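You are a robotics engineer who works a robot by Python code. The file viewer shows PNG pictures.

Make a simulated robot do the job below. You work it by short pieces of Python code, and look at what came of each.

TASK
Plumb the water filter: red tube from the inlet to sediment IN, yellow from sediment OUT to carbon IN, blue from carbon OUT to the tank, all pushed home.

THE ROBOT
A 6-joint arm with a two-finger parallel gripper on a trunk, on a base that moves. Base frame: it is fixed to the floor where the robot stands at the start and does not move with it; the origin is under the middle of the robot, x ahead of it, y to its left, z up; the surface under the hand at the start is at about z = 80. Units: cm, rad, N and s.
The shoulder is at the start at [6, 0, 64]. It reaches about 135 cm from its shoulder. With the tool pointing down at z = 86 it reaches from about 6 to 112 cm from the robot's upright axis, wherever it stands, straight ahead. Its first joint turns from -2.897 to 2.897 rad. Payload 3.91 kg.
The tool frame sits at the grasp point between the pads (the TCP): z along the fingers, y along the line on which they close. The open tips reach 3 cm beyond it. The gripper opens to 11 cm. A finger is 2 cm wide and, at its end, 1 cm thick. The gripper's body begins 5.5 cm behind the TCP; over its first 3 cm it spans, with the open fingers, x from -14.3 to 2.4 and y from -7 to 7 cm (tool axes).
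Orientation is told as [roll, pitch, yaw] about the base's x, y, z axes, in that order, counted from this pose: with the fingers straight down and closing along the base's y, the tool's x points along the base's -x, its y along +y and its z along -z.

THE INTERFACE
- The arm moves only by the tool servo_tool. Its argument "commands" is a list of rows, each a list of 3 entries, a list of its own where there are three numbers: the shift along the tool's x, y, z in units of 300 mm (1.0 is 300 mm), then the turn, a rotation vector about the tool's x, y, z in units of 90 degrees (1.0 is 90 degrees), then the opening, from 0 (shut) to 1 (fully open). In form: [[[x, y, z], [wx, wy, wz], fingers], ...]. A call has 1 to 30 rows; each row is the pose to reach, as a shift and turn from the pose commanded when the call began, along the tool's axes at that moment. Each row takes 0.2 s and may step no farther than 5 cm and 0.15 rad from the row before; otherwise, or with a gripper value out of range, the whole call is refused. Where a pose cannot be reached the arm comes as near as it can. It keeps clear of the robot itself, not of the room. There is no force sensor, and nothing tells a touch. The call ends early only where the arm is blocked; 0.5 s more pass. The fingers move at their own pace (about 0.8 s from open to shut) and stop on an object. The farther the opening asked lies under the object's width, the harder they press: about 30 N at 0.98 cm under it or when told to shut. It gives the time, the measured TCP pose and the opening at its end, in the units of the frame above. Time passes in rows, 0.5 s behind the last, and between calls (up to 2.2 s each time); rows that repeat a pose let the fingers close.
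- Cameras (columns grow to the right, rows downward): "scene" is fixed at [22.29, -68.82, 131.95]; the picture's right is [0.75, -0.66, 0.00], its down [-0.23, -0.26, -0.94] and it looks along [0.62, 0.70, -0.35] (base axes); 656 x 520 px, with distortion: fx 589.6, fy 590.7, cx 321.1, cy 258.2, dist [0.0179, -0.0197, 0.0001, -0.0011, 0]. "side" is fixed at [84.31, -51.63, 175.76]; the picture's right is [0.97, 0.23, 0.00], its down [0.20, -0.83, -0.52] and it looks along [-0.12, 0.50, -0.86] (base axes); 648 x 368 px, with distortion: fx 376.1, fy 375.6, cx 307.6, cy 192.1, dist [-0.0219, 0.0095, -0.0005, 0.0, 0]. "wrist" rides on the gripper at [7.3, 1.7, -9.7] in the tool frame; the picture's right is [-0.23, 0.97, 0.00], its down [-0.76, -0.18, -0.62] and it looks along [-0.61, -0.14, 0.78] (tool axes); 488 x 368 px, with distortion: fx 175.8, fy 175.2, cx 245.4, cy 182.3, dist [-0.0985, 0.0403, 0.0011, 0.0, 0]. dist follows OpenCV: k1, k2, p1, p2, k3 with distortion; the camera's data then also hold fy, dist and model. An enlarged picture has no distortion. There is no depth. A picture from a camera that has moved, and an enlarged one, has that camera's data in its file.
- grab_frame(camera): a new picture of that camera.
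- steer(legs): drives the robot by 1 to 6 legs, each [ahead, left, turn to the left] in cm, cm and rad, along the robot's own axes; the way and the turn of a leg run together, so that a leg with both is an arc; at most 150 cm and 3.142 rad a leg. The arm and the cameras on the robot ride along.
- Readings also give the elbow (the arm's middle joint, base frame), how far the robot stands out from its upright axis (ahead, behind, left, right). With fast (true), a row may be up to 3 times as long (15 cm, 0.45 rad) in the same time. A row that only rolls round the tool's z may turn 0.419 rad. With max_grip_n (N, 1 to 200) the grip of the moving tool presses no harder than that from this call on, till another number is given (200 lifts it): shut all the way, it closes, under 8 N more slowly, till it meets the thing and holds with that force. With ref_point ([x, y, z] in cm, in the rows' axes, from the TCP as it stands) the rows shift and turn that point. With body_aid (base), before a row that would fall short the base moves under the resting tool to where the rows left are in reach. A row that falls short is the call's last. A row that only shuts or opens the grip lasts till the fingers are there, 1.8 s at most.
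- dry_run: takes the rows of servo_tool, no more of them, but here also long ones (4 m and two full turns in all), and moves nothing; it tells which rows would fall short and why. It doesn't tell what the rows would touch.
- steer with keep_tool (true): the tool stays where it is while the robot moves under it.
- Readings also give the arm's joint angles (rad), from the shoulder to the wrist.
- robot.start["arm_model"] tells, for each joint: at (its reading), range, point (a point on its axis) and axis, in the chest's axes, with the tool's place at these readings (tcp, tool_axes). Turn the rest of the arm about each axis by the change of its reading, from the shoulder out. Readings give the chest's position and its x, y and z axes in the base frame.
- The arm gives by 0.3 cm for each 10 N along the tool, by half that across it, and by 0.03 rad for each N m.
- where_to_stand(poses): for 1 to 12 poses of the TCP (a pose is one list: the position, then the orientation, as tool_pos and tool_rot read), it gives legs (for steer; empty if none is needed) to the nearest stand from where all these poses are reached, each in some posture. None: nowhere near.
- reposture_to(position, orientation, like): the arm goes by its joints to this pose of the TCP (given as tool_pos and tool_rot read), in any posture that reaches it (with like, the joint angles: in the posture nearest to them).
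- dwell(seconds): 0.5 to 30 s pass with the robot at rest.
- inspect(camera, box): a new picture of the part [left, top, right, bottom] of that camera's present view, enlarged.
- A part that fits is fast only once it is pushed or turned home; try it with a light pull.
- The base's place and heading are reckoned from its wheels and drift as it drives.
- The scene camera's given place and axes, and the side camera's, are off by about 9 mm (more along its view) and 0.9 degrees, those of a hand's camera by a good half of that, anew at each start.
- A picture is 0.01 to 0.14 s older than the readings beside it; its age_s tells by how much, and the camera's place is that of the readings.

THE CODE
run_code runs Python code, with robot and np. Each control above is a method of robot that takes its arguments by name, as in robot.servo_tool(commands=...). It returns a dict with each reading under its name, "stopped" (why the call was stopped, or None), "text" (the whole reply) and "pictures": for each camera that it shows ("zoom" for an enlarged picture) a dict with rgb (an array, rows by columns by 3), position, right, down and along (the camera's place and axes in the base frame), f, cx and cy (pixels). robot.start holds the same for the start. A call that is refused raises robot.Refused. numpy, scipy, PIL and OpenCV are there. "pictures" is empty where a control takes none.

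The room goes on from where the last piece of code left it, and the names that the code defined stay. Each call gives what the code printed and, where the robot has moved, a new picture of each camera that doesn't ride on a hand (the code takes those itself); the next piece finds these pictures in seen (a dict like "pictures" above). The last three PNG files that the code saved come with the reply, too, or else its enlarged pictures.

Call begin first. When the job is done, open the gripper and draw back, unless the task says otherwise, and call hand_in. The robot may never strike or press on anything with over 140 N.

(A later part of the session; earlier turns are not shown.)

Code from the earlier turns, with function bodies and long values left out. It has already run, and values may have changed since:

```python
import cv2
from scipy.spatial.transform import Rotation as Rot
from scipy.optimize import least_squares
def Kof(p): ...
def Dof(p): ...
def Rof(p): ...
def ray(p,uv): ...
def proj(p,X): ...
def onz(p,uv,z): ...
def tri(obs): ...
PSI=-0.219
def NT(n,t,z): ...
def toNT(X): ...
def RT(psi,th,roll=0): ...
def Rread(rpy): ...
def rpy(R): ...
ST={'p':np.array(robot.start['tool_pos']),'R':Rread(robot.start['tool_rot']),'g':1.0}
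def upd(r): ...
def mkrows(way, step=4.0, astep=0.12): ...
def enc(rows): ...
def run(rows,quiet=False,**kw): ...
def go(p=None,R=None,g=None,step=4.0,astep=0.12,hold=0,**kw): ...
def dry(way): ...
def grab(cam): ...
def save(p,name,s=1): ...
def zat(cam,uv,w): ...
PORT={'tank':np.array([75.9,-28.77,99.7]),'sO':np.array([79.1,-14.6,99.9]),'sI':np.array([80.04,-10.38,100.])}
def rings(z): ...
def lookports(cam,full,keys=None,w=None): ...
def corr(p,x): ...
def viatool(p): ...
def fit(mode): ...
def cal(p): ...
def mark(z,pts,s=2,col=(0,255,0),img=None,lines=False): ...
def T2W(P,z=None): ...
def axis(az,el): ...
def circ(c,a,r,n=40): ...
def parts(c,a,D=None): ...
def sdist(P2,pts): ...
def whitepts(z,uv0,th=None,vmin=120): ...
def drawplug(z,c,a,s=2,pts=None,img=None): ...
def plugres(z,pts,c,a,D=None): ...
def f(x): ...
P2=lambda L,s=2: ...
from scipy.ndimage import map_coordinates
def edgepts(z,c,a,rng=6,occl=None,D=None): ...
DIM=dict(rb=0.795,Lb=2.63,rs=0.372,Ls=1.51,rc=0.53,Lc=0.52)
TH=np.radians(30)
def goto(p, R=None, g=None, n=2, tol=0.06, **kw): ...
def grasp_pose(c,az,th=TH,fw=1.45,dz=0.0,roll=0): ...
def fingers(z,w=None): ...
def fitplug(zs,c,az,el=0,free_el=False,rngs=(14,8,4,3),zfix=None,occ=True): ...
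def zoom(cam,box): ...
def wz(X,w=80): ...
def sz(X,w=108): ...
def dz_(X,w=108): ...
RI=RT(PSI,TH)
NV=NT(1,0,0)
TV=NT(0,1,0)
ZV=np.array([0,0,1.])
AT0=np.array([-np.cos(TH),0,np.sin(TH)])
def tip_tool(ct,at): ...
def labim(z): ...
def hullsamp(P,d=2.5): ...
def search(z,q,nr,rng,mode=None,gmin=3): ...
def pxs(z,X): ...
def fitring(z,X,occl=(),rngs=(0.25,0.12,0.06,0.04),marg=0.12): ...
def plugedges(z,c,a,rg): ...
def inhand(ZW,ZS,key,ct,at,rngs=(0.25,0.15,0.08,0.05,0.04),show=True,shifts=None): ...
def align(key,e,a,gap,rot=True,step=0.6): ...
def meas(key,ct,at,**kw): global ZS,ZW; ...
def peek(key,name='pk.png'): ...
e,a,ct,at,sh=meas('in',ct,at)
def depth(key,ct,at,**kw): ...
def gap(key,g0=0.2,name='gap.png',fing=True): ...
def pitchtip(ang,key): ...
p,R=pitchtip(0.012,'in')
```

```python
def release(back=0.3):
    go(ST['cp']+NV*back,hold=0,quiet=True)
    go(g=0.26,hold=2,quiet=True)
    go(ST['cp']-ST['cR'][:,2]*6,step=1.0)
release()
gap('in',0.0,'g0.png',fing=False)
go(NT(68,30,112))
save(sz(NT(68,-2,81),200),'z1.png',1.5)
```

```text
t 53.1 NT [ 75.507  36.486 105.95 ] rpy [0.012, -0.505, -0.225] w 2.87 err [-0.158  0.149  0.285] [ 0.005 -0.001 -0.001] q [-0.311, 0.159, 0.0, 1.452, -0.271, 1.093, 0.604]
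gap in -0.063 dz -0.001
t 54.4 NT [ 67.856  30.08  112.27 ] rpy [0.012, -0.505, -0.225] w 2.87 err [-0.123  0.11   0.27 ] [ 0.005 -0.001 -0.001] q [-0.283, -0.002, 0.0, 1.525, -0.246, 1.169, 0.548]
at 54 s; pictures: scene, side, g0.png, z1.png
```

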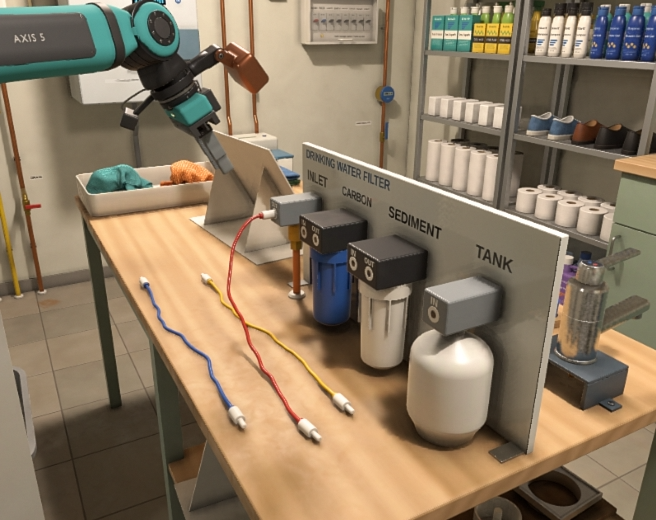

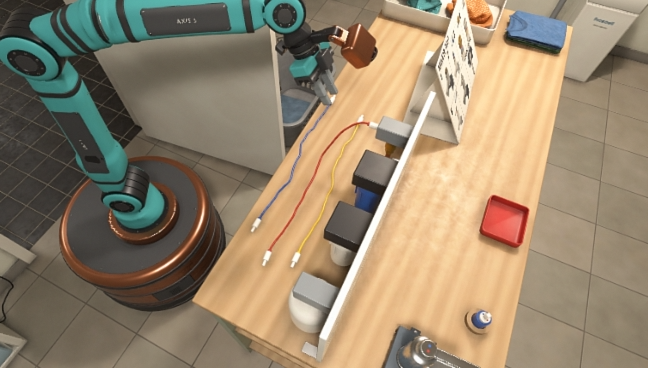

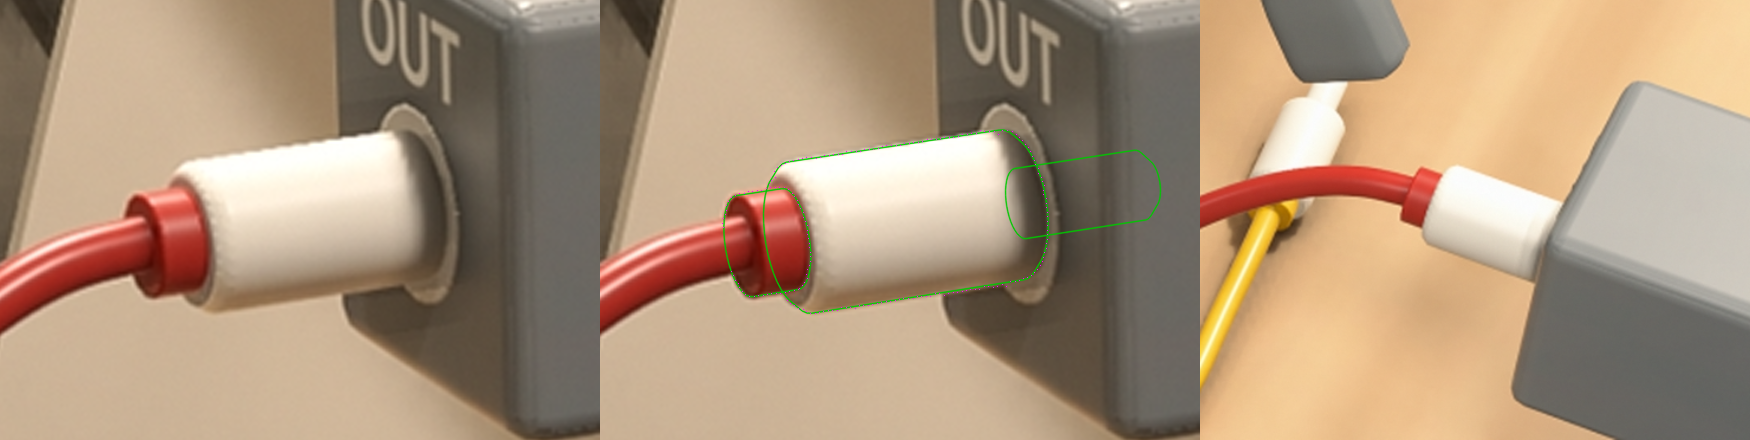

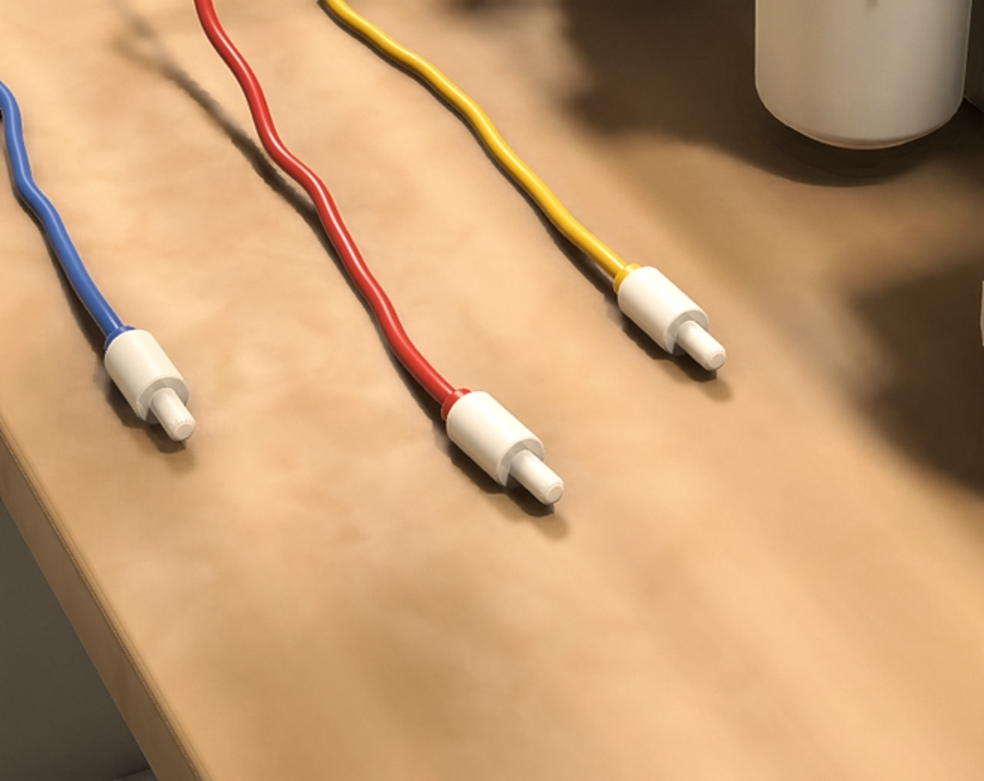

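```python
ZP=80.87
def rough(z,tipuv,backuv,s=1.5):
    A=onz(cal(z),np.array(tipuv)/s,ZP);B=onz(cal(z),np.array(backuv)/s,ZP);a=(A-B)/np.linalg.norm(A-B)
    return A-a*(DIM['Lb']/2+DIM['Ls']),np.arctan2(a[1],a[0])
zz=sz(NT(68,-2,81),200)
c,az=rough(zz,(552,492),(455,404));print(toNT(c),az-PSI)
zs=sz(c);x,vs=fitplug([zs],c,az,zfix=81.0);c,az=x[:3],x[3];print(toNT(c),az-PSI)
p,R=grasp_pose(c,az)
print(dry([(NT(65,5,110),R,0.26),(p+[0,0,5],R,0.26),(p,R,0.26)]))
go(NT(65,0,110),R,0.26)
goto(p+[0,0,3.5],R,step=2.5)
def lookplug(c,az,name='z1.png',rngs=(20,14,8,4,3),**kw):
    Z=wz(c,90);x,vs=fitplug([Z],c,az,rngs=rngs,**kw);print('plug',toNT(x[:3]),'az',x[3]-PSI,'in tool',ST['R'].T@(x[:3]-ST['p']))
    save(drawplug(Z,x[:3],axis(x[3],x[4]),pts=vs[-1][1]),name);return x[:3],x[3]
c,az=lookplug(c-[0,0,0.13],az)
```

```text
[67.099 -3.683 80.87 ] -1.4509720683137484
[67.042 -3.915 81.   ] -1.444027080093211
every row is in reach
t 58.3 NT [ 64.785   0.056 110.14 ] rpy [0.001, -0.524, -1.664] w 2.87 err [-0.197  0.101  0.14 ] [-0.    -0.001 -0.   ] q [0.065, -0.023, 0.0, 1.59, -0.524, 1.587, 1.595]
at [66.911 -2.544 87.   ] miss [ 0.052 -0.067  0.052] [-0.    -0.001 -0.   ] w 2.87 t 61.4
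plug [67.267 -4.328 80.79 ] az -1.6201349923584962 in tool [1.536 0.123 6.285]
at 61 s; pictures: scene, side, z1.png
```

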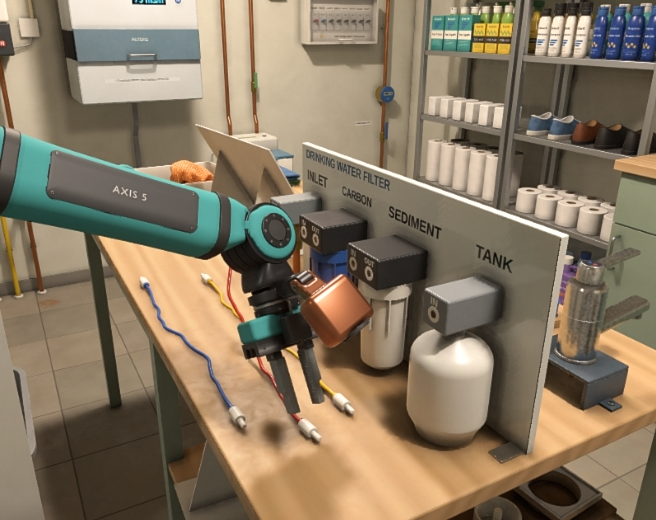

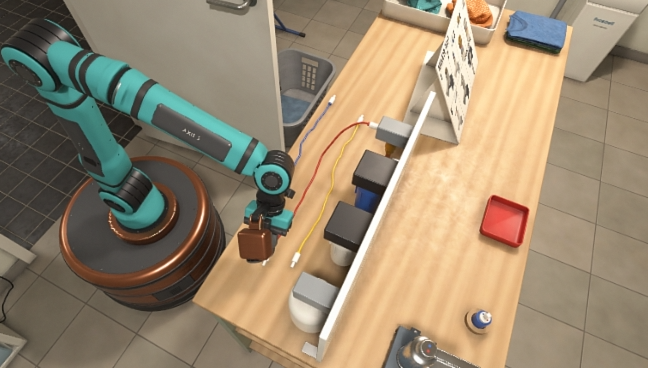

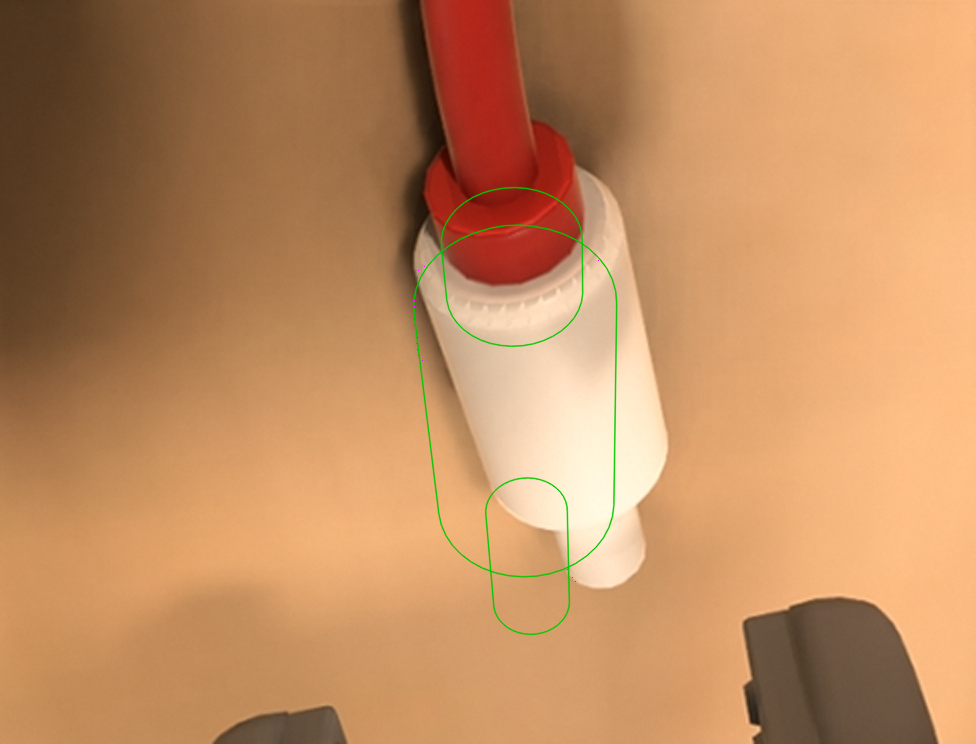

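```python
def coarse(Z,c,az,r=1.2,dazs=(-0.1,0,0.1),st=0.15):
    cz=cal(Z);im=Z['rgb'].astype(float);wh=im[...,2]/(im[...,0]+25)
    wh=cv2.GaussianBlur(wh,(0,0),1.5);best=(-9,)
    for da in dazs:
        a=axis(az+da,0);P=[proj(cz,p) for p in parts(c,a)];qs=[];ns=[]
        for i in(0,1):
            q,nr=hullsamp(P[i],4);ok=(sdist(P[1-i],q)>2)&(sdist(P[2],q)>2);qs.append(q[ok]);ns.append(nr[ok])
        q=np.vstack(qs);nr=np.vstack(ns);u0=proj(cz,c)[0];k=pxs(Z,c)
        for dx in np.arange(-r,r+.01,st):
            for dy in np.arange(-r,r+.01,st):
                c2=c+[dx,dy,0];qq=(q-u0)*pxs(Z,c2)/k+proj(cz,c2)[0];d=0.1*k
                sc=np.mean(map_coordinates(wh,(qq-nr*d).T[::-1],order=1)-map_coordinates(wh,(qq+nr*d).T[::-1],order=1,cval=1))
                if sc>best[0]:best=(sc,c2,az+da)
    return best[1],best[2]
def lookplug(c,az,name='z1.png',rngs=(8,5,4,3),r=0.9,w=90,dazs=(-0.1,0,0.1),**kw):
    Z=wz(c,w)
    if r: c,az=coarse(Z,np.array([c[0],c[1],ZP]),az,r=r,dazs=dazs)
    x,vs=fitplug([Z],c,az,rngs=rngs,**kw);print('plug',toNT(x[:3]),'az',x[3]-PSI,'in tool',ST['R'].T@(x[:3]-ST['p']))
    save(drawplug(Z,x[:3],axis(x[3],x[4]),pts=vs[-1][1]),name);return x[:3],x[3]
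c,az=lookplug(NT(67.1,-3.7,ZP),PSI-1.445)
```

```text
plug [67.546 -3.618 80.896] az -1.4447192615473117 in tool [2.062 0.489 5.858]
at 61 s; pictures: z1.png
```

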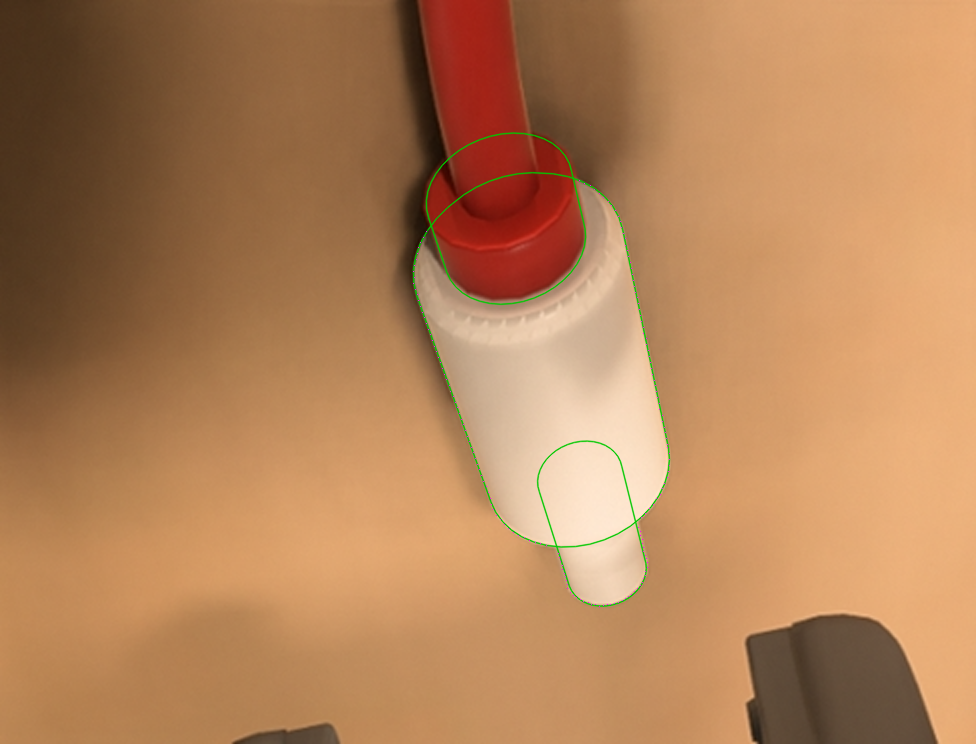

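```python
CTG=np.array([-0.13,0.09,2.76])
def over(c,az,h=0,R=None,g=None,step=1.0,ctg=None):
    R=RT(az,TH) if R is None else R
    p=c-R@(CTG if ctg is None else ctg)+ZV*h
    go(ST['cp']+(p-ST['p']),ST['cR']@ST['R'].T@R,g,step=step,hold=1)
over(c,az,1.5);over(c,az,0.3)
c,az=lookplug(c,az,r=0)
```

```text
t 62.4 NT [67.155 -2.029 84.86 ] rpy [0.001, -0.524, -1.664] w 2.87 err [-0.08   0.2    0.372] [-0.002 -0.002 -0.002] q [0.106, 0.073, 0.0, 1.953, -0.574, 1.171, 1.805]
t 63.4 NT [67.365 -2.238 83.44 ] rpy [-0.001, -0.524, -1.664] w 2.87 err [-0.006  0.092  0.291] [-0.002 -0.001 -0.003] q [0.108, 0.086, 0.0, 1.967, -0.579, 1.148, 1.817]
plug [67.534 -3.584 80.886] az -1.4442991674663346 in tool [0.103 0.001 2.89 ]
at 63 s; pictures: scene, side, z1.png
```

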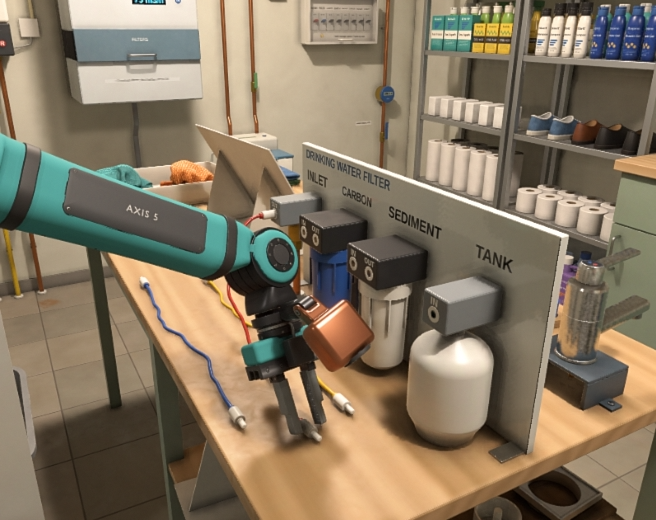

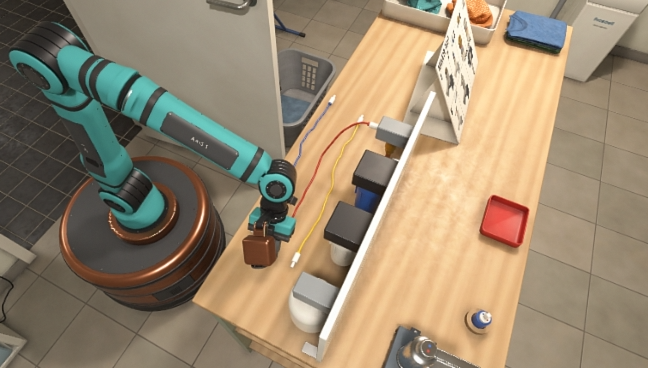

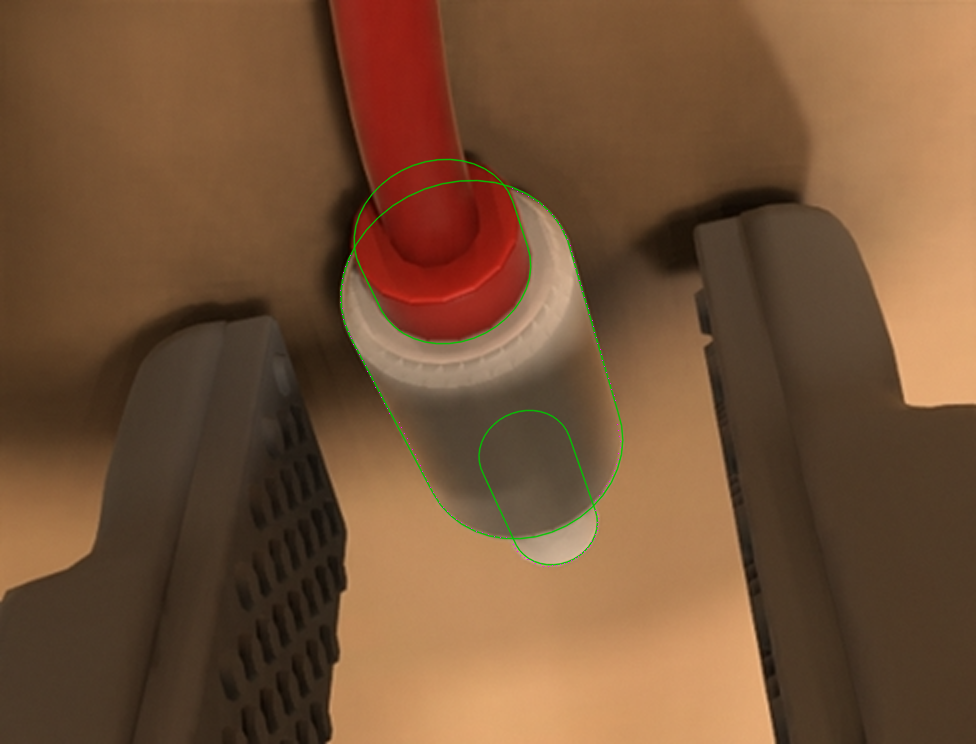

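```python
over(c,az,0)
go(g=0.0,hold=3)
go(ST['cp']+[0,0,3]+TV*1,step=1)
def pre(key,d=3,ct=CTG,at=AT0,R=None):
    R=RI if R is None else R
    return PORT[key]-NV*d-R@tip_tool(ct,at)
run(mkrows([(NT(67,4,95),RT(PSI-1.0,TH),0),(NT(69.5,7.8,100.5),RT(PSI-0.2,TH),0)],step=1.5,astep=0.07))
goto(pre('sI'),RI,step=1.0,astep=0.06,n=1)
e,a,ct,at,sh=meas('sI',CTG,AT0)
```

```text
t 64.1 NT [67.318 -2.208 83.1  ] rpy [0.001, -0.524, -1.664] w 2.87 err [ 0.034 -0.012  0.179] [-0.003 -0.002 -0.003] q [0.106, 0.086, 0.0, 1.97, -0.581, 1.147, 1.82]
t 65.3 NT [67.269 -2.034 83.2  ] rpy [-0.003, -0.524, -1.657] w 1.37 err [0.024 0.168 0.279] [-0.002  0.002  0.002] q [0.106, 0.084, 0.0, 1.972, -0.581, 1.143, 1.813]
t 66.6 NT [67.254 -1.095 86.22 ] rpy [-0.003, -0.524, -1.657] w 1.37 err [-0.003  0.112  0.299] [-0.002  0.002  0.002] q [0.091, 0.066, 0.0, 1.934, -0.567, 1.197, 1.794]
t 70.8 NT [ 69.517   7.932 100.85 ] rpy [0.001, -0.531, -0.421] w 1.37 err [0.045 0.125 0.35 ] [-0.002 -0.007 -0.001] q [0.059, -0.093, 0.0, 1.834, -0.229, 0.909, 0.459]
at [ 73.639   7.733 100.44 ] miss [-0.147  0.013 -0.145] [0.007 0.003 0.   ] w 1.37 t 72.4
shifts [array([0.014, 0.015, 0.035]), array([-0.011,  0.003, -0.008])] 
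tip-port [-3.039 -0.038 -0.215] az -0.012 el 0.021 ct [-0.203  0.074  2.902] at [-0.878 -0.013  0.478]
at 72 s; pictures: scene, side, fit.png
```

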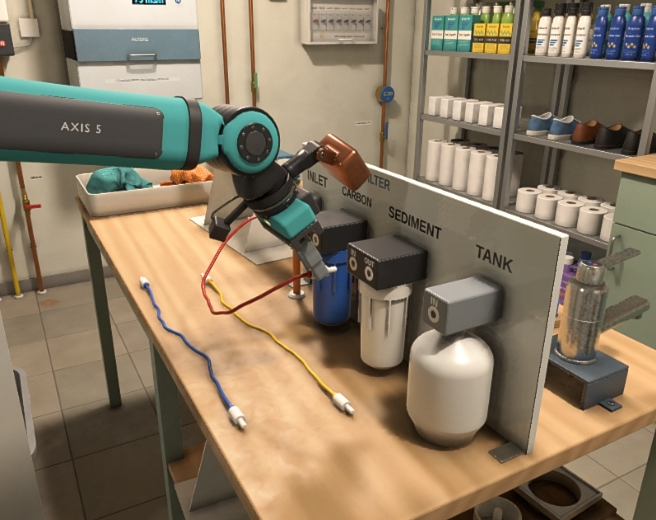

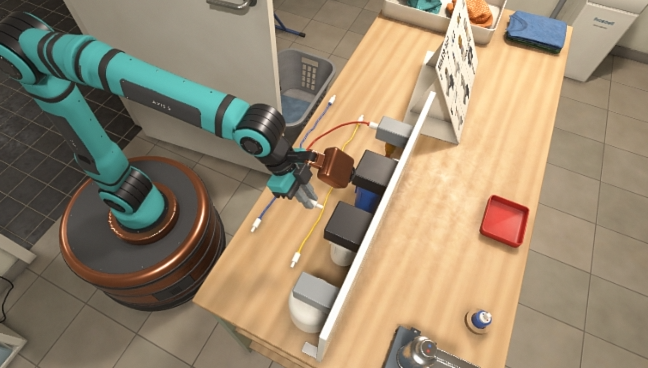

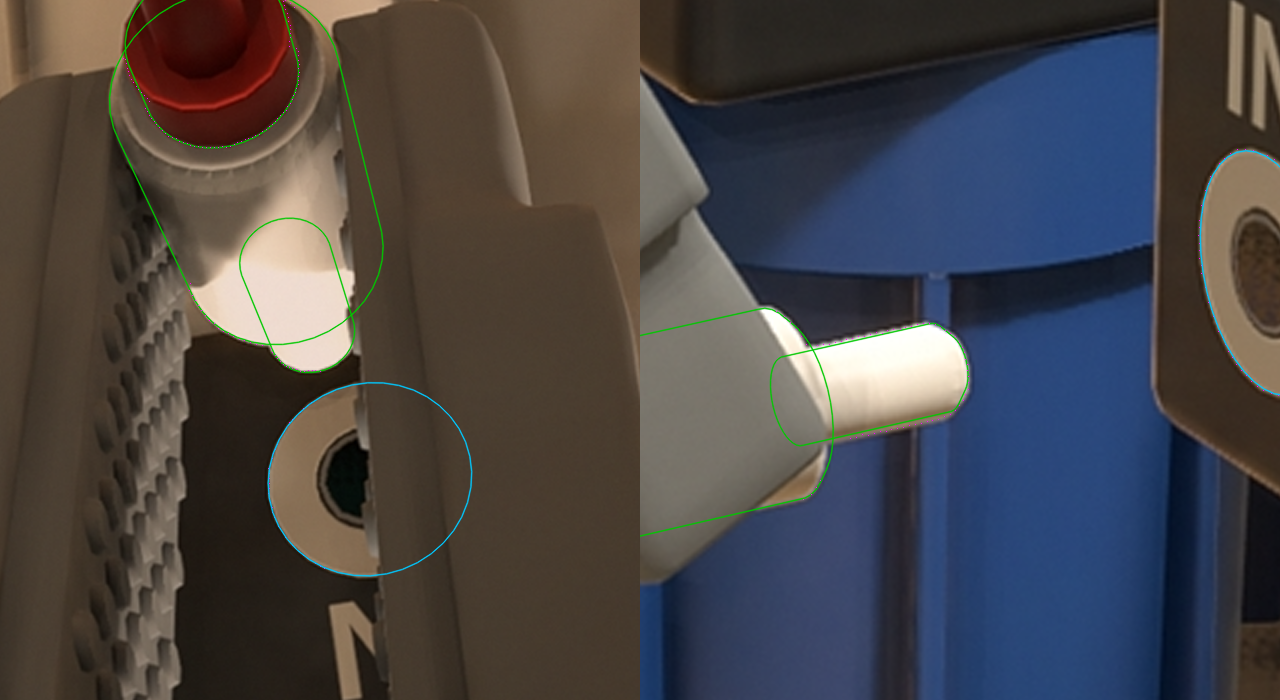

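```python
align('sI',e,a,0.7)
e,a,ct,at,sh=meas('sI',ct,at)
```

```text
t 73.9 NT [ 76.027   7.588 100.82 ] rpy [-0.004, -0.5, -0.201] w 1.37 err [-0.125  0.045  0.28 ] [-0.005 -0.003  0.002] q [0.117, 0.016, 0.0, 1.716, -0.056, 0.909, 0.11]
shifts [array([ 0.059, -0.102,  0.14 ]), array([-0.005, -0.   , -0.008])] 
tip-port [-0.781 -0.003  0.01 ] az 0.006 el 0.004 ct [-0.182  0.084  2.86 ] at [-0.88  -0.01   0.476]
at 74 s; pictures: scene, side, fit.png
```

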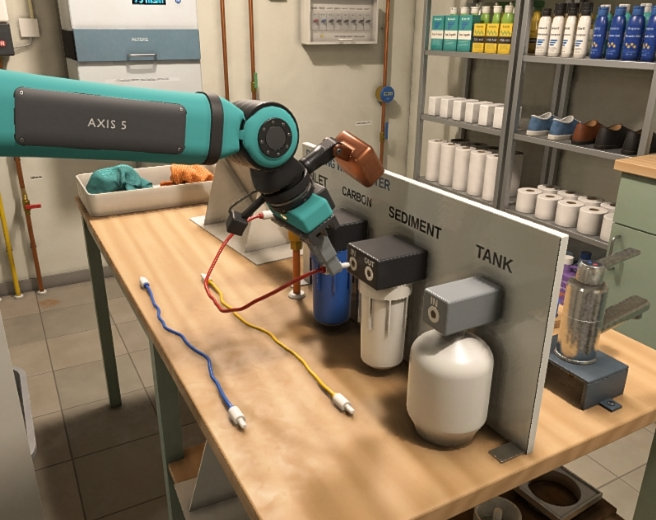

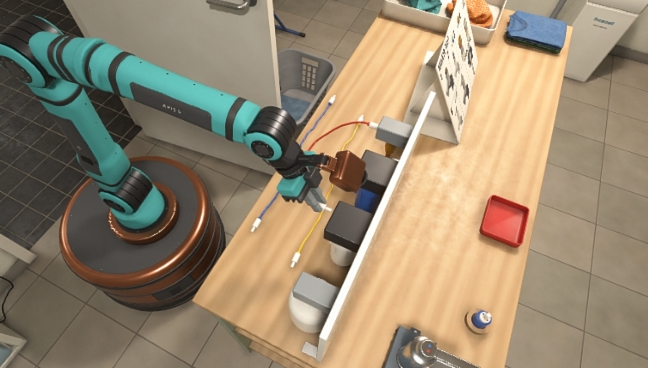

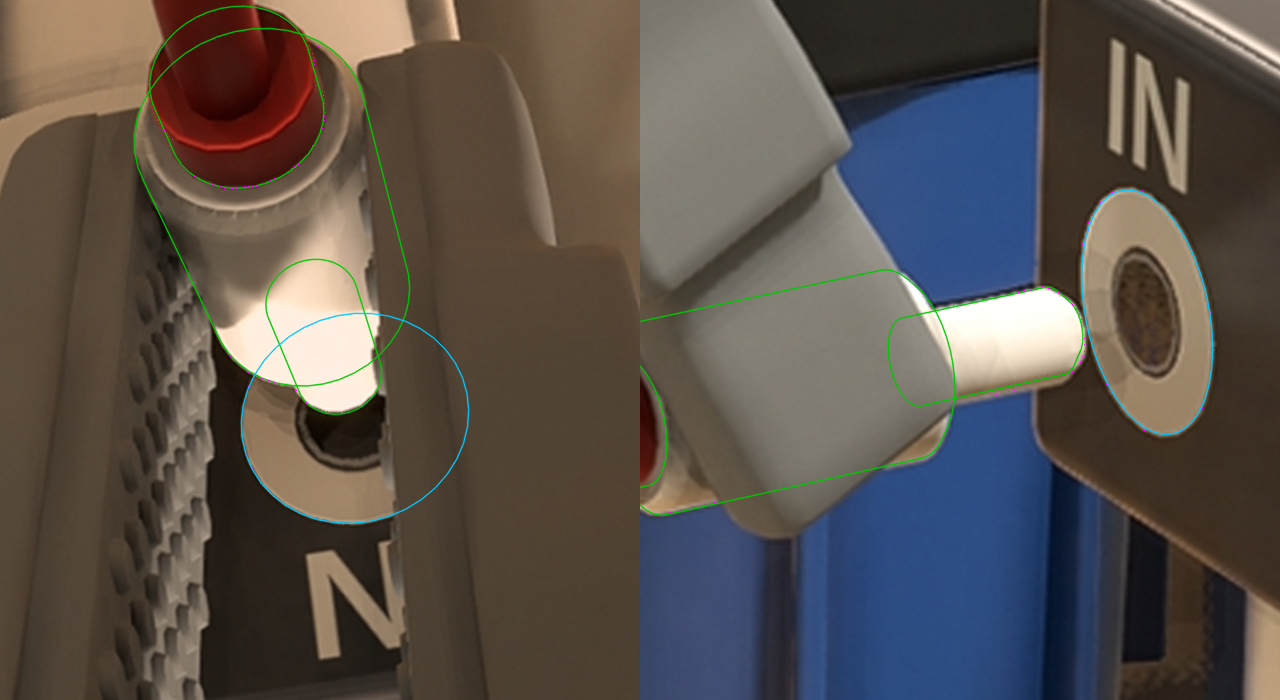

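```python
def enter(key,e,a):
    align(key,e,a,-0.6,rot=False,step=0.25);return gap(key,1.0,'g0.png')
def home(key):
    go(ST['cp']+NV*1.0,step=0.2,hold=0,quiet=True)
    p,R=pitchtip(-0.012,key);go(p+NV*0.5,R,step=0.15,hold=1);g1=gap(key,0.0,'g1.png')
    go(ST['cp']+NV*0.25,step=0.15,hold=1);g2=gap(key,0.0,'g1.png');return g1,g2
def tug(key):
    p,R=pitchtip(0.012,key);go(p-NV*1.1,R,step=0.2,hold=1);return gap(key,0.0,'g2.png')
g=enter('sI',e,a)
if g<1.15: home('sI')
```

```text
t 75.4 NT [ 77.302   7.708 100.94 ] rpy [-0.003, -0.497, -0.201] w 1.37 err [-0.203  0.182  0.409] [-0.004 -0.001  0.003] q [0.119, 0.038, 0.0, 1.689, -0.052, 0.918, 0.105]
gap sI 1.118 dz 0.026
t 77.7 NT [ 78.486   7.726 100.81 ] rpy [0.0, -0.489, -0.205] w 1.37 err [-0.481  0.262  0.292] [0.003 0.018 0.   ] q [0.12, 0.061, 0.0, 1.662, -0.049, 0.93, 0.105]
gap sI -0.028 dz 0.042
t 78.4 NT [ 78.506   7.73  100.83 ] rpy [0.002, -0.483, -0.206] w 1.37 err [-0.705  0.317  0.312] [0.006 0.024 0.   ] q [0.12, 0.065, 0.0, 1.658, -0.049, 0.937, 0.106]
gap sI -0.032 dz 0.049
at 78 s; pictures: scene, side, g0.png, g1.png
```

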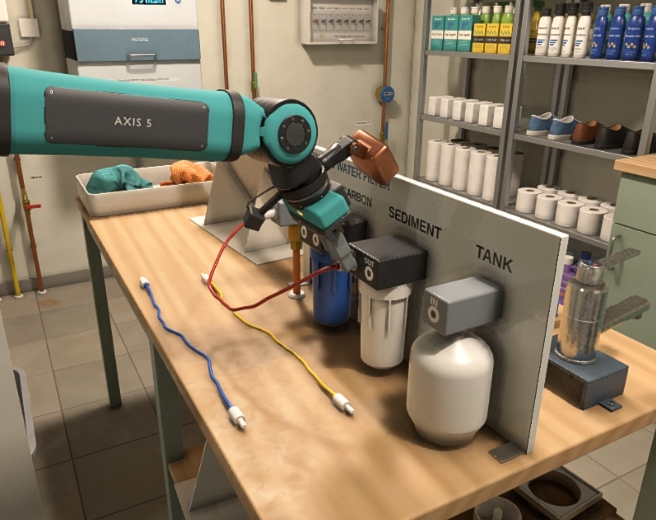

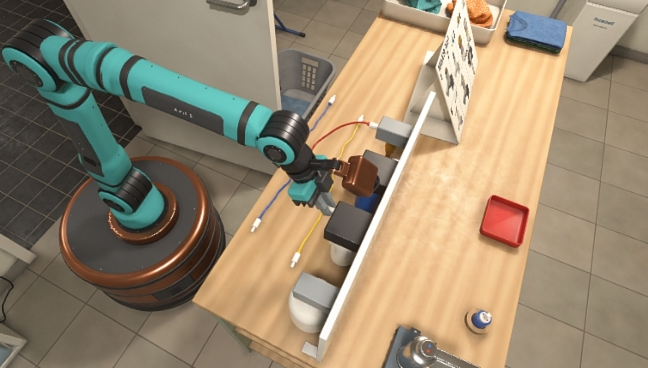

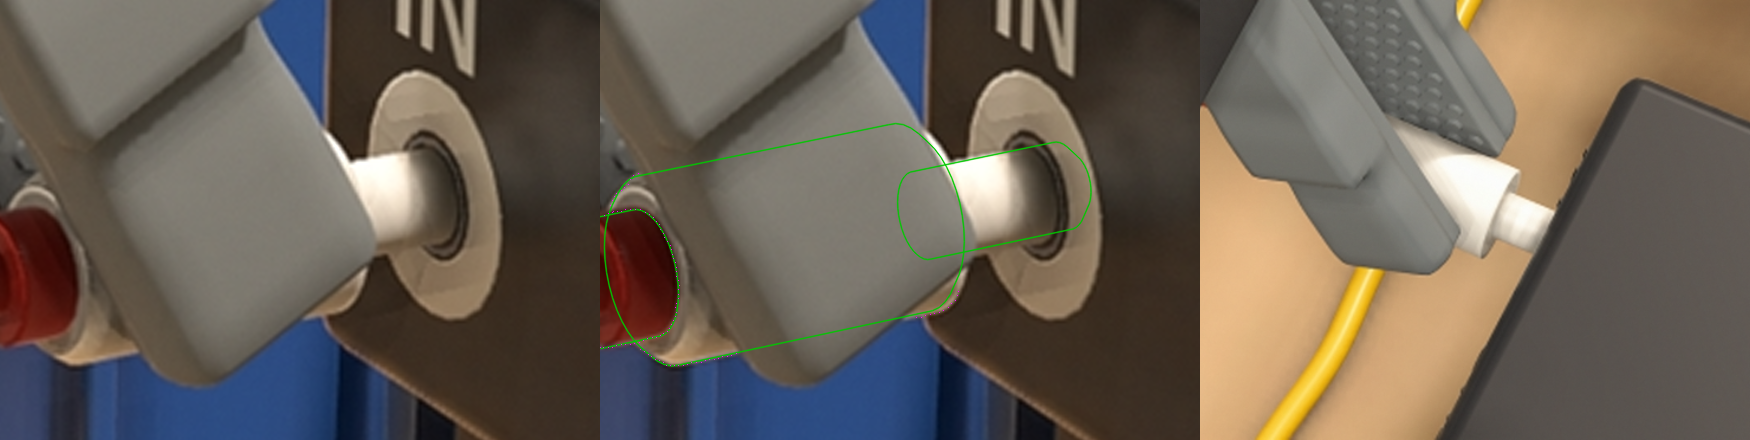

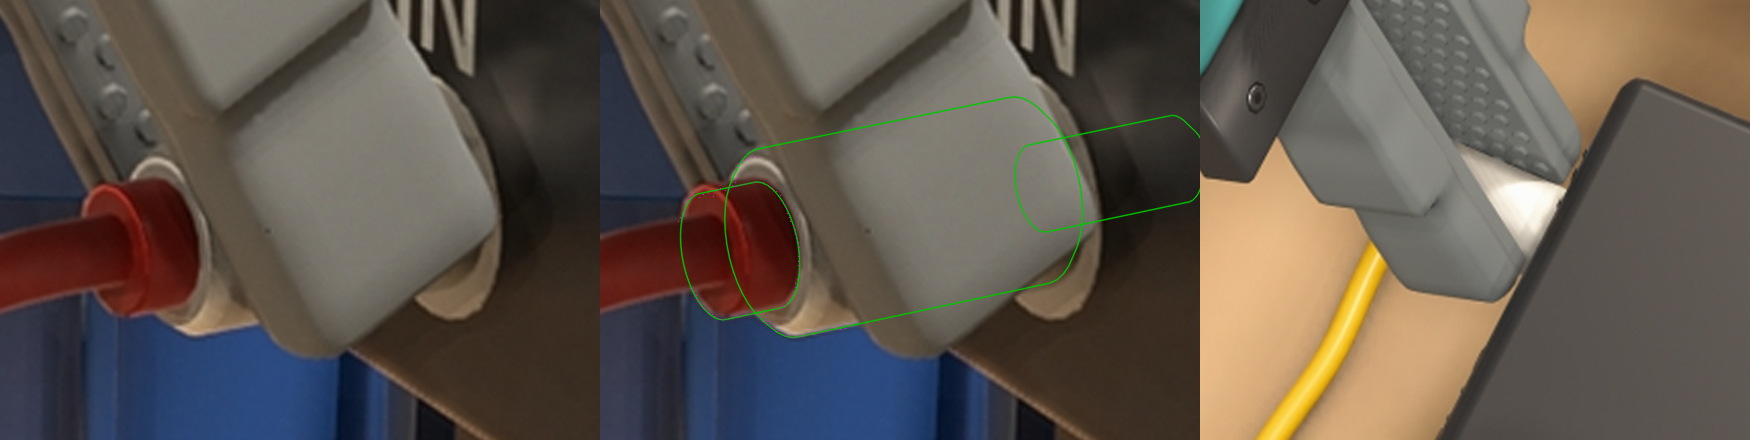

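```python
g=tug('sI')
if g<0.03:
    release();gap('sI',0.0,'g0.png',fing=False)
    go(NT(62,5,116))
    save(sz(NT(70,15,88),300),'z1.png',1.5)
```

```text
t 79.9 NT [ 78.419   7.752 100.74 ] rpy [0.0, -0.505, -0.207] w 1.37 err [0.262 0.124 0.218] [-0.003 -0.009 -0.002] q [0.12, 0.051, 0.0, 1.676, -0.052, 0.906, 0.11]
gap sI -0.028 dz -0.001
t 83.2 NT [ 75.662   7.62  106.11 ] rpy [0.002, -0.5, -0.207] w 2.84 err [0.044 0.082 0.31 ] [ 0.    -0.005 -0.001] q [0.115, 0.005, 0.0, 1.63, -0.049, 1.005, 0.106]
gap sI -0.049 dz 0.01
t 84.6 NT [ 61.705   5.149 116.24 ] rpy [0.005, -0.502, -0.207] w 2.84 err [-0.255  0.209  0.24 ] [ 0.002 -0.007  0.   ] q [0.14, -0.208, 0.0, 1.653, -0.031, 1.194, 0.072]
at 85 s; pictures: scene, side, g2.png, g0.png, z1.png
```

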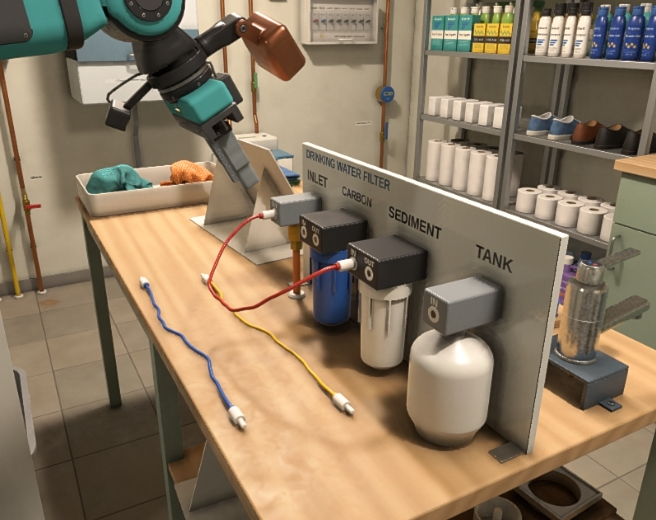

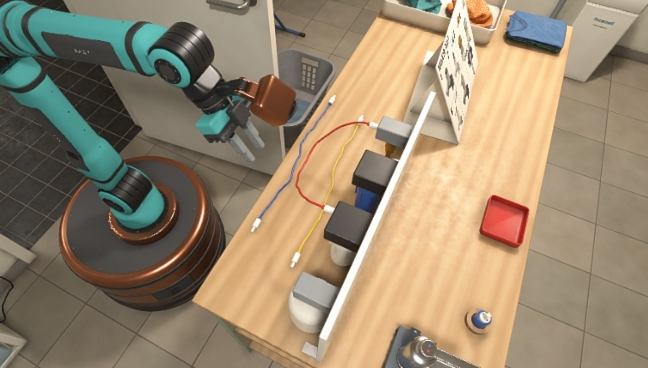

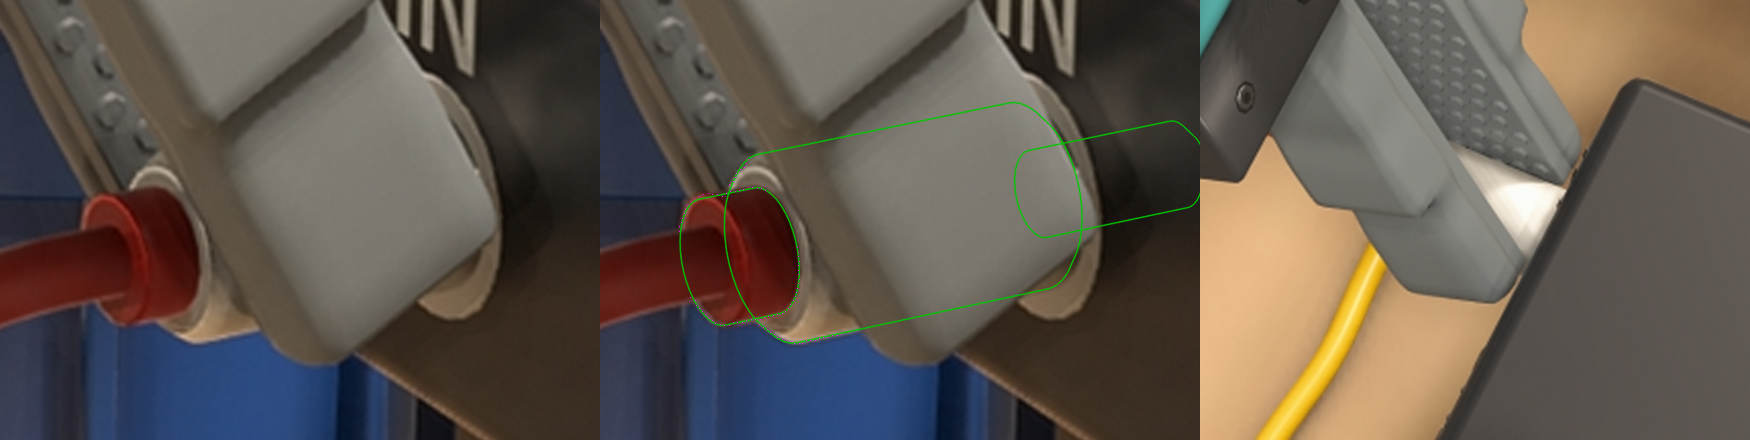

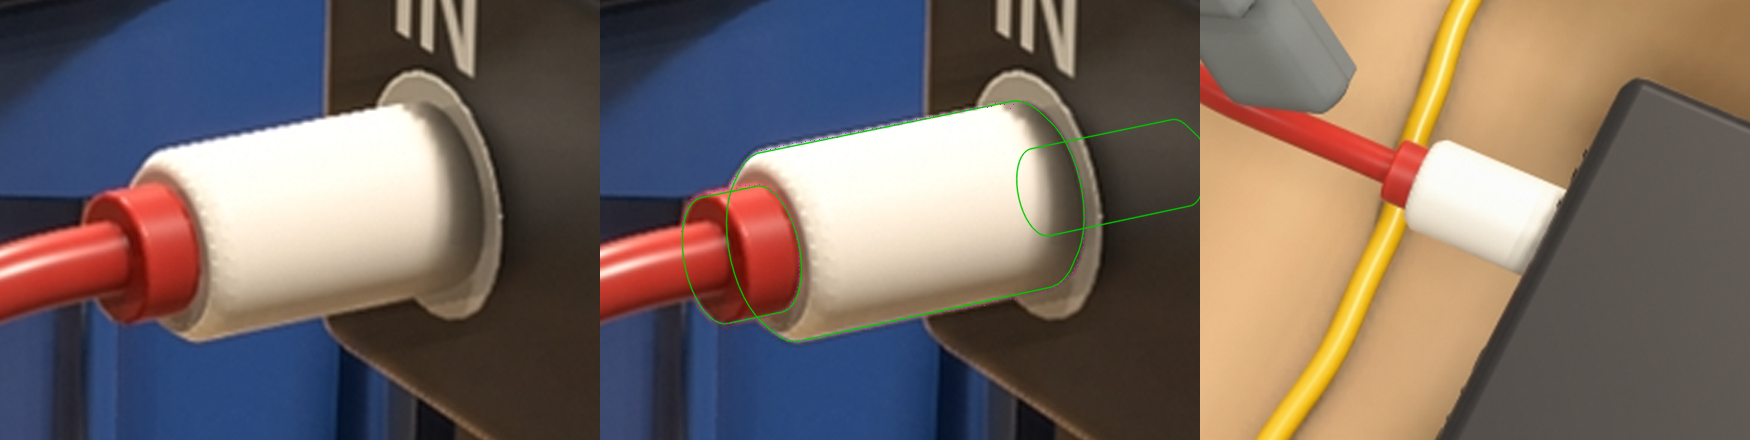

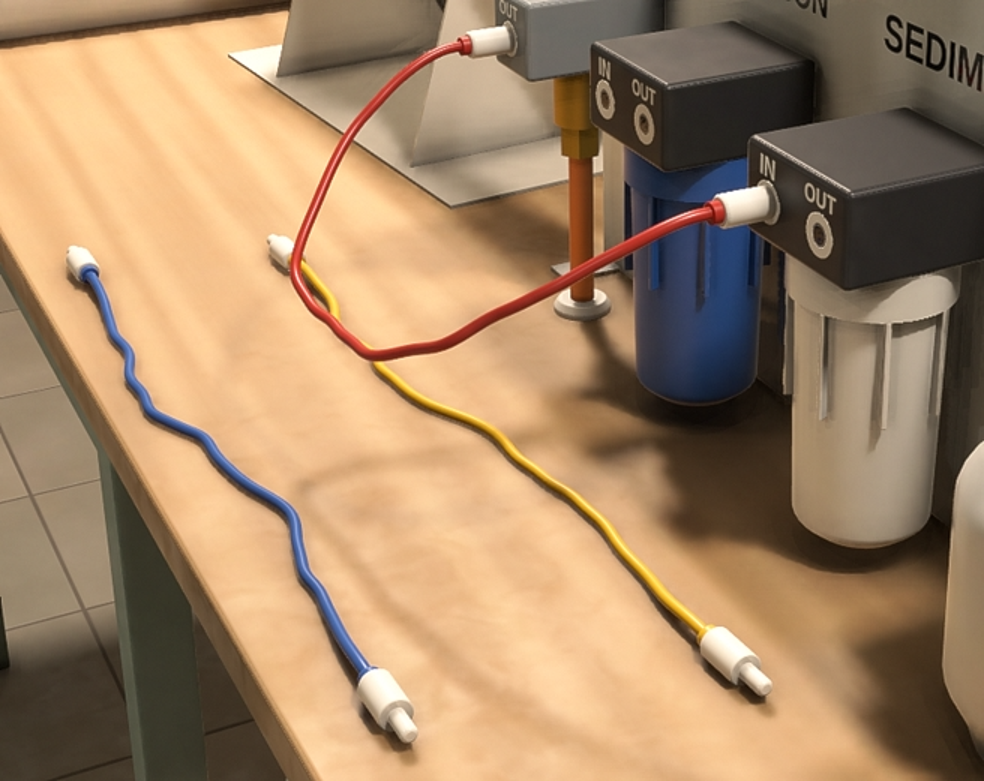

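```python
def cmask(z,col):
    h=cv2.cvtColor(z['rgb'],cv2.COLOR_RGB2HSV).astype(int);H,S,V=h[...,0],h[...,1],h[...,2]
    if col=='red': return ((H<5)|(H>172))&(S>140)&(V>70)
    if col=='yel': return (H>=19)&(H<=30)&(S>165)&(V>110)
    return (H>100)&(H<120)&(S>100)&(V>60)
from scipy.ndimage import distance_transform_edt
def trace(col,key,zs,n=26,ds=2.0):
    # follows a tube from a port through the distance maps of several views
    dts=[distance_transform_edt(~cmask(z,col))-distance_transform_edt(cmask(z,col)) for z in zs];cz=[cal(z) for z in zs]
    P=[PORT[key]-NV*1.3,PORT[key]-NV*3.3];beam=[(0,P)]
    rs=np.random.RandomState(0)
    for i in range(n):
        nb=[]
        for sc,P in beam:
            d=(P[-1]-P[-2]);d/=np.linalg.norm(d);D=d+rs.randn(150,3)*0.3;D/=np.linalg.norm(D,axis=1)[:,None];Q=P[-1]+D*ds
            cost=((D-d)**2).sum(1)*0.6+np.maximum(0,80.3-Q[:,2])*2
            for c_,dt,z in zip(cz,dts,zs):
                u=proj(c_,Q);v=map_coordinates(dt,u.T[::-1],order=1,mode='nearest')/pxs(z,P[-1]);cost+=np.minimum(np.maximum(v+0.1,0)**2,0.6)*3
            for j in np.argsort(cost)[:6]: nb.append((sc+cost[j],P+[Q[j]]))
        nb.sort(key=lambda x:x[0]);beam=nb[:40]
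    return np.array(beam[0][1])
zS=sz(NT(70,18,88),330);zD=dz_(NT(70,20,90),330)
RED=trace('red','in',[zS,zD])
print(np.array([toNT(p) for p in RED]).round(1))
save(mark(zS,RED,s=1.5),'z1.png');save(mark(zD,RED,s=1.5),'z2.png')
```

```text
[[ 79.9  36.6  98.4]
 [ 77.9  36.6  98.4]
 [ 75.9  36.5  98. ]
 [ 74.1  36.2  97.2]
 [ 72.6  35.8  96. ]
 [ 71.   35.4  94.8]
 [ 69.6  34.7  93.5]
 [ 68.4  33.9  92.1]
 [ 67.2  33.   90.8]
 [ 66.1  32.   89.5]
 [ 65.4  30.3  88.7]
 [ 65.4  28.3  88.5]
 [ 65.4  26.3  88.2]
 [ 65.6  24.3  88.2]
 [ 65.7  22.3  88.5]
 [ 65.8  20.4  88.8]
 [ 66.2  18.5  89.5]
 [ 66.8  16.8  90.2]
 [ 67.4  15.1  91.1]
 [ 68.4  13.7  92.1]
 [ 69.5  12.5  93.3]
 [ 70.6  11.3  94.4]
 [ 71.8  10.2  95.6]
 [ 73.2   9.2  96.6]
 [ 74.7   8.3  97.7]
 [ 76.5   7.8  98.3]
 [ 78.4   7.5  98.9]
 [ 78.8   6.8 100.7]]
at 85 s; pictures: z1.png, z2.png
```

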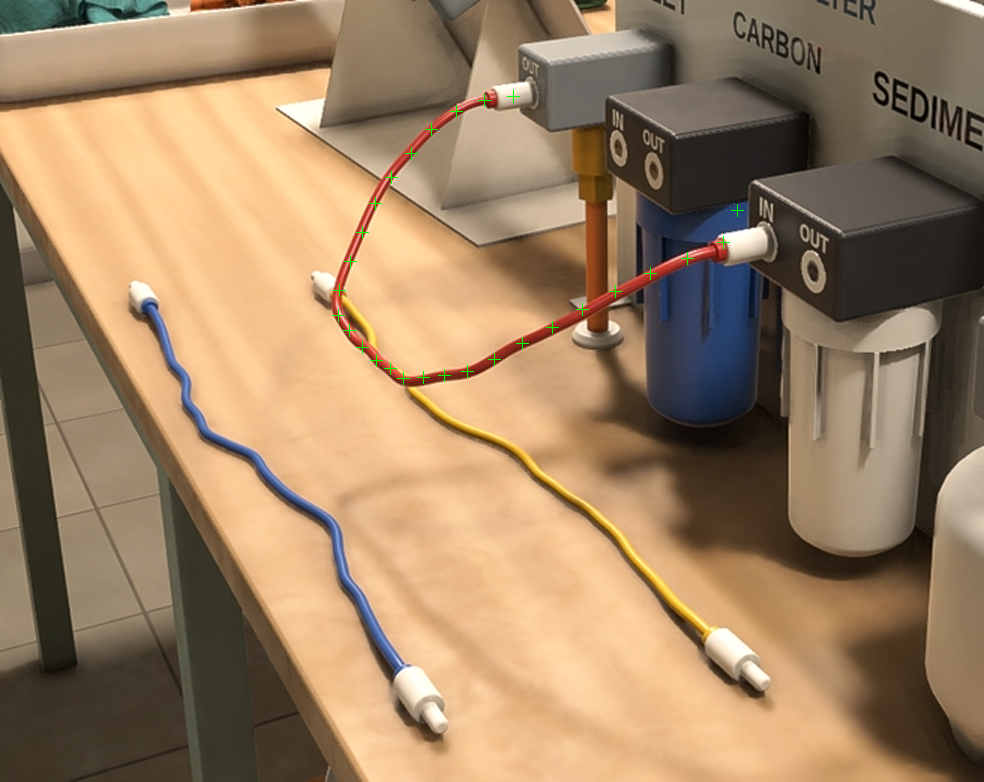

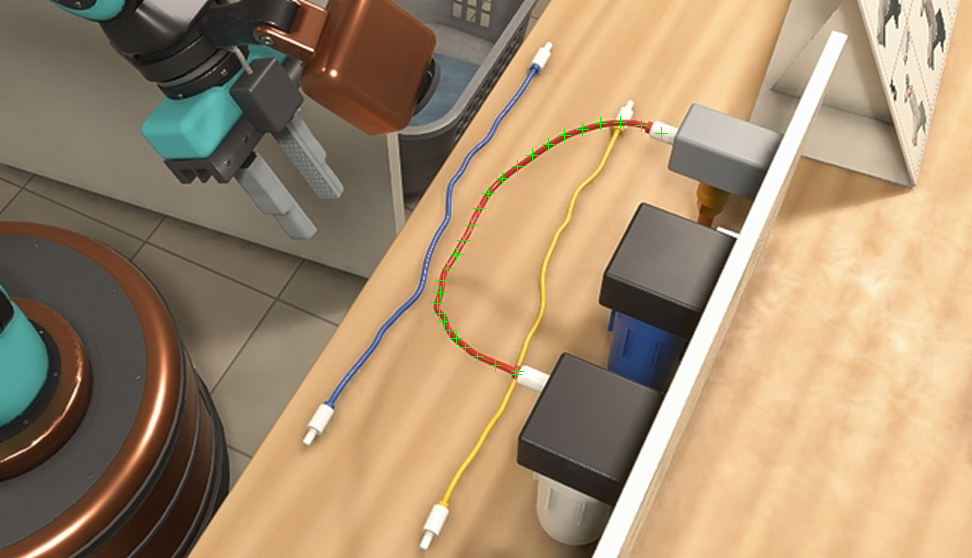

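```python
def settilt(deg):
    global TH,RI,AT0,CTG
    TH=np.radians(deg);RI=RT(PSI,TH);AT0=np.array([-np.cos(TH),0,np.sin(TH)])
    h=3*np.cos(TH)+np.sin(TH)-0.75;f_=np.cos(TH)+3*np.sin(TH)-0.85
    CTG=np.array([-f_*np.cos(TH)+h*np.sin(TH),0.09,f_*np.sin(TH)+h*np.cos(TH)]);print(CTG)
def boxd(Q,lo,hi): return np.linalg.norm(np.maximum(0,np.maximum(np.array(lo)-Q,Q-np.array(hi))),axis=1)
def clear(p,R,pts,w=3):
    Q=(pts-p)@R
    d={'fing':boxd(Q,[-1,-w/2-1.5,-5.5],[1,w/2+1.5,3]),'body':boxd(Q,[-2.6,-7,-10.5],[2.6,7,-5.5]),'cam':boxd(Q,[4,-0.5,-14],[9.3,3.5,-7.7]),
       'brown':boxd(Q,[-15,-4,-16],[-3,4,-6]),'wrist':boxd(np.c_[np.hypot(Q[:,0],Q[:,1]),Q[:,2]],[0,-17],[4.2,-10]),'j6':np.linalg.norm(Q-[0,0,-20.5],axis=1)-6.5}
    return {k:round(float(v.min()),1) for k,v in d.items()}
def dense(P,n=4): return np.vstack([np.linspace(P[i],P[i+1],n,endpoint=False) for i in range(len(P)-1)])
REDd=dense(RED[:-1])
settilt(25)
c=NT(71.6,52.3,ZP);az=PSI+1.62;R=RT(az,TH);p=c-R@CTG
for h,dt in [(0,0),(3,0),(3,2),(8,3),(14,3),(20,3)]: print(h,dt,clear(p+ZV*h+TV*dt,R,REDd))
go(NT(66,52,114),R,0.26)
goto(p+ZV*8+TV*3,R,step=2.5,n=1)
goto(p+ZV*3.5+TV*1,R,step=1.5,n=1)
c,az=lookplug(c,az)
```

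```text
[-0.189  0.09   2.727]
0 0 {'fing': 14.1, 'body': 9.3, 'cam': 2.3, 'brown': 10.7, 'wrist': 4.0, 'j6': 1.3}
3 0 {'fing': 13.0, 'body': 8.4, 'cam': 1.1, 'brown': 11.3, 'wrist': 4.7, 'j6': 3.2}
3 2 {'fing': 14.9, 'body': 10.4, 'cam': 3.0, 'brown': 13.2, 'wrist': 6.5, 'j6': 4.6}
8 3 {'fing': 14.6, 'body': 11.0, 'cam': 4.5, 'brown': 16.1, 'wrist': 9.4, 'j6': 8.7}
14 3 {'fing': 14.9, 'body': 13.0, 'cam': 6.9, 'brown': 18.6, 'wrist': 12.0, 'j6': 13.8}
20 3 {'fing': 17.2, 'body': 15.7, 'cam': 10.6, 'brown': 21.3, 'wrist': 16.1, 'j6': 19.2}
t 88.6 NT [ 65.868  51.992 114.27 ] rpy [-0.002, -0.436, 1.4] w 2.84 err [-0.131  0.021  0.27 ] [-0.001 -0.002 -0.002] q [-0.391, 0.26, 0.0, 1.154, 0.367, 1.485, -0.995]
at [71.753 53.906 91.42 ] miss [-0.003 -0.076  0.158] [-0.001 -0.002 -0.002] w 2.84 t 91.1
at [71.867 52.149 86.64 ] miss [ 0.112  0.167 -0.122] [ 0.001 -0.     0.006] w 2.84 t 92.7
plug [71.513 51.915 80.857] az 1.6176041742407523 in tool [2.642 0.366 5.149]
at 93 s; pictures: scene, side, z1.png
```

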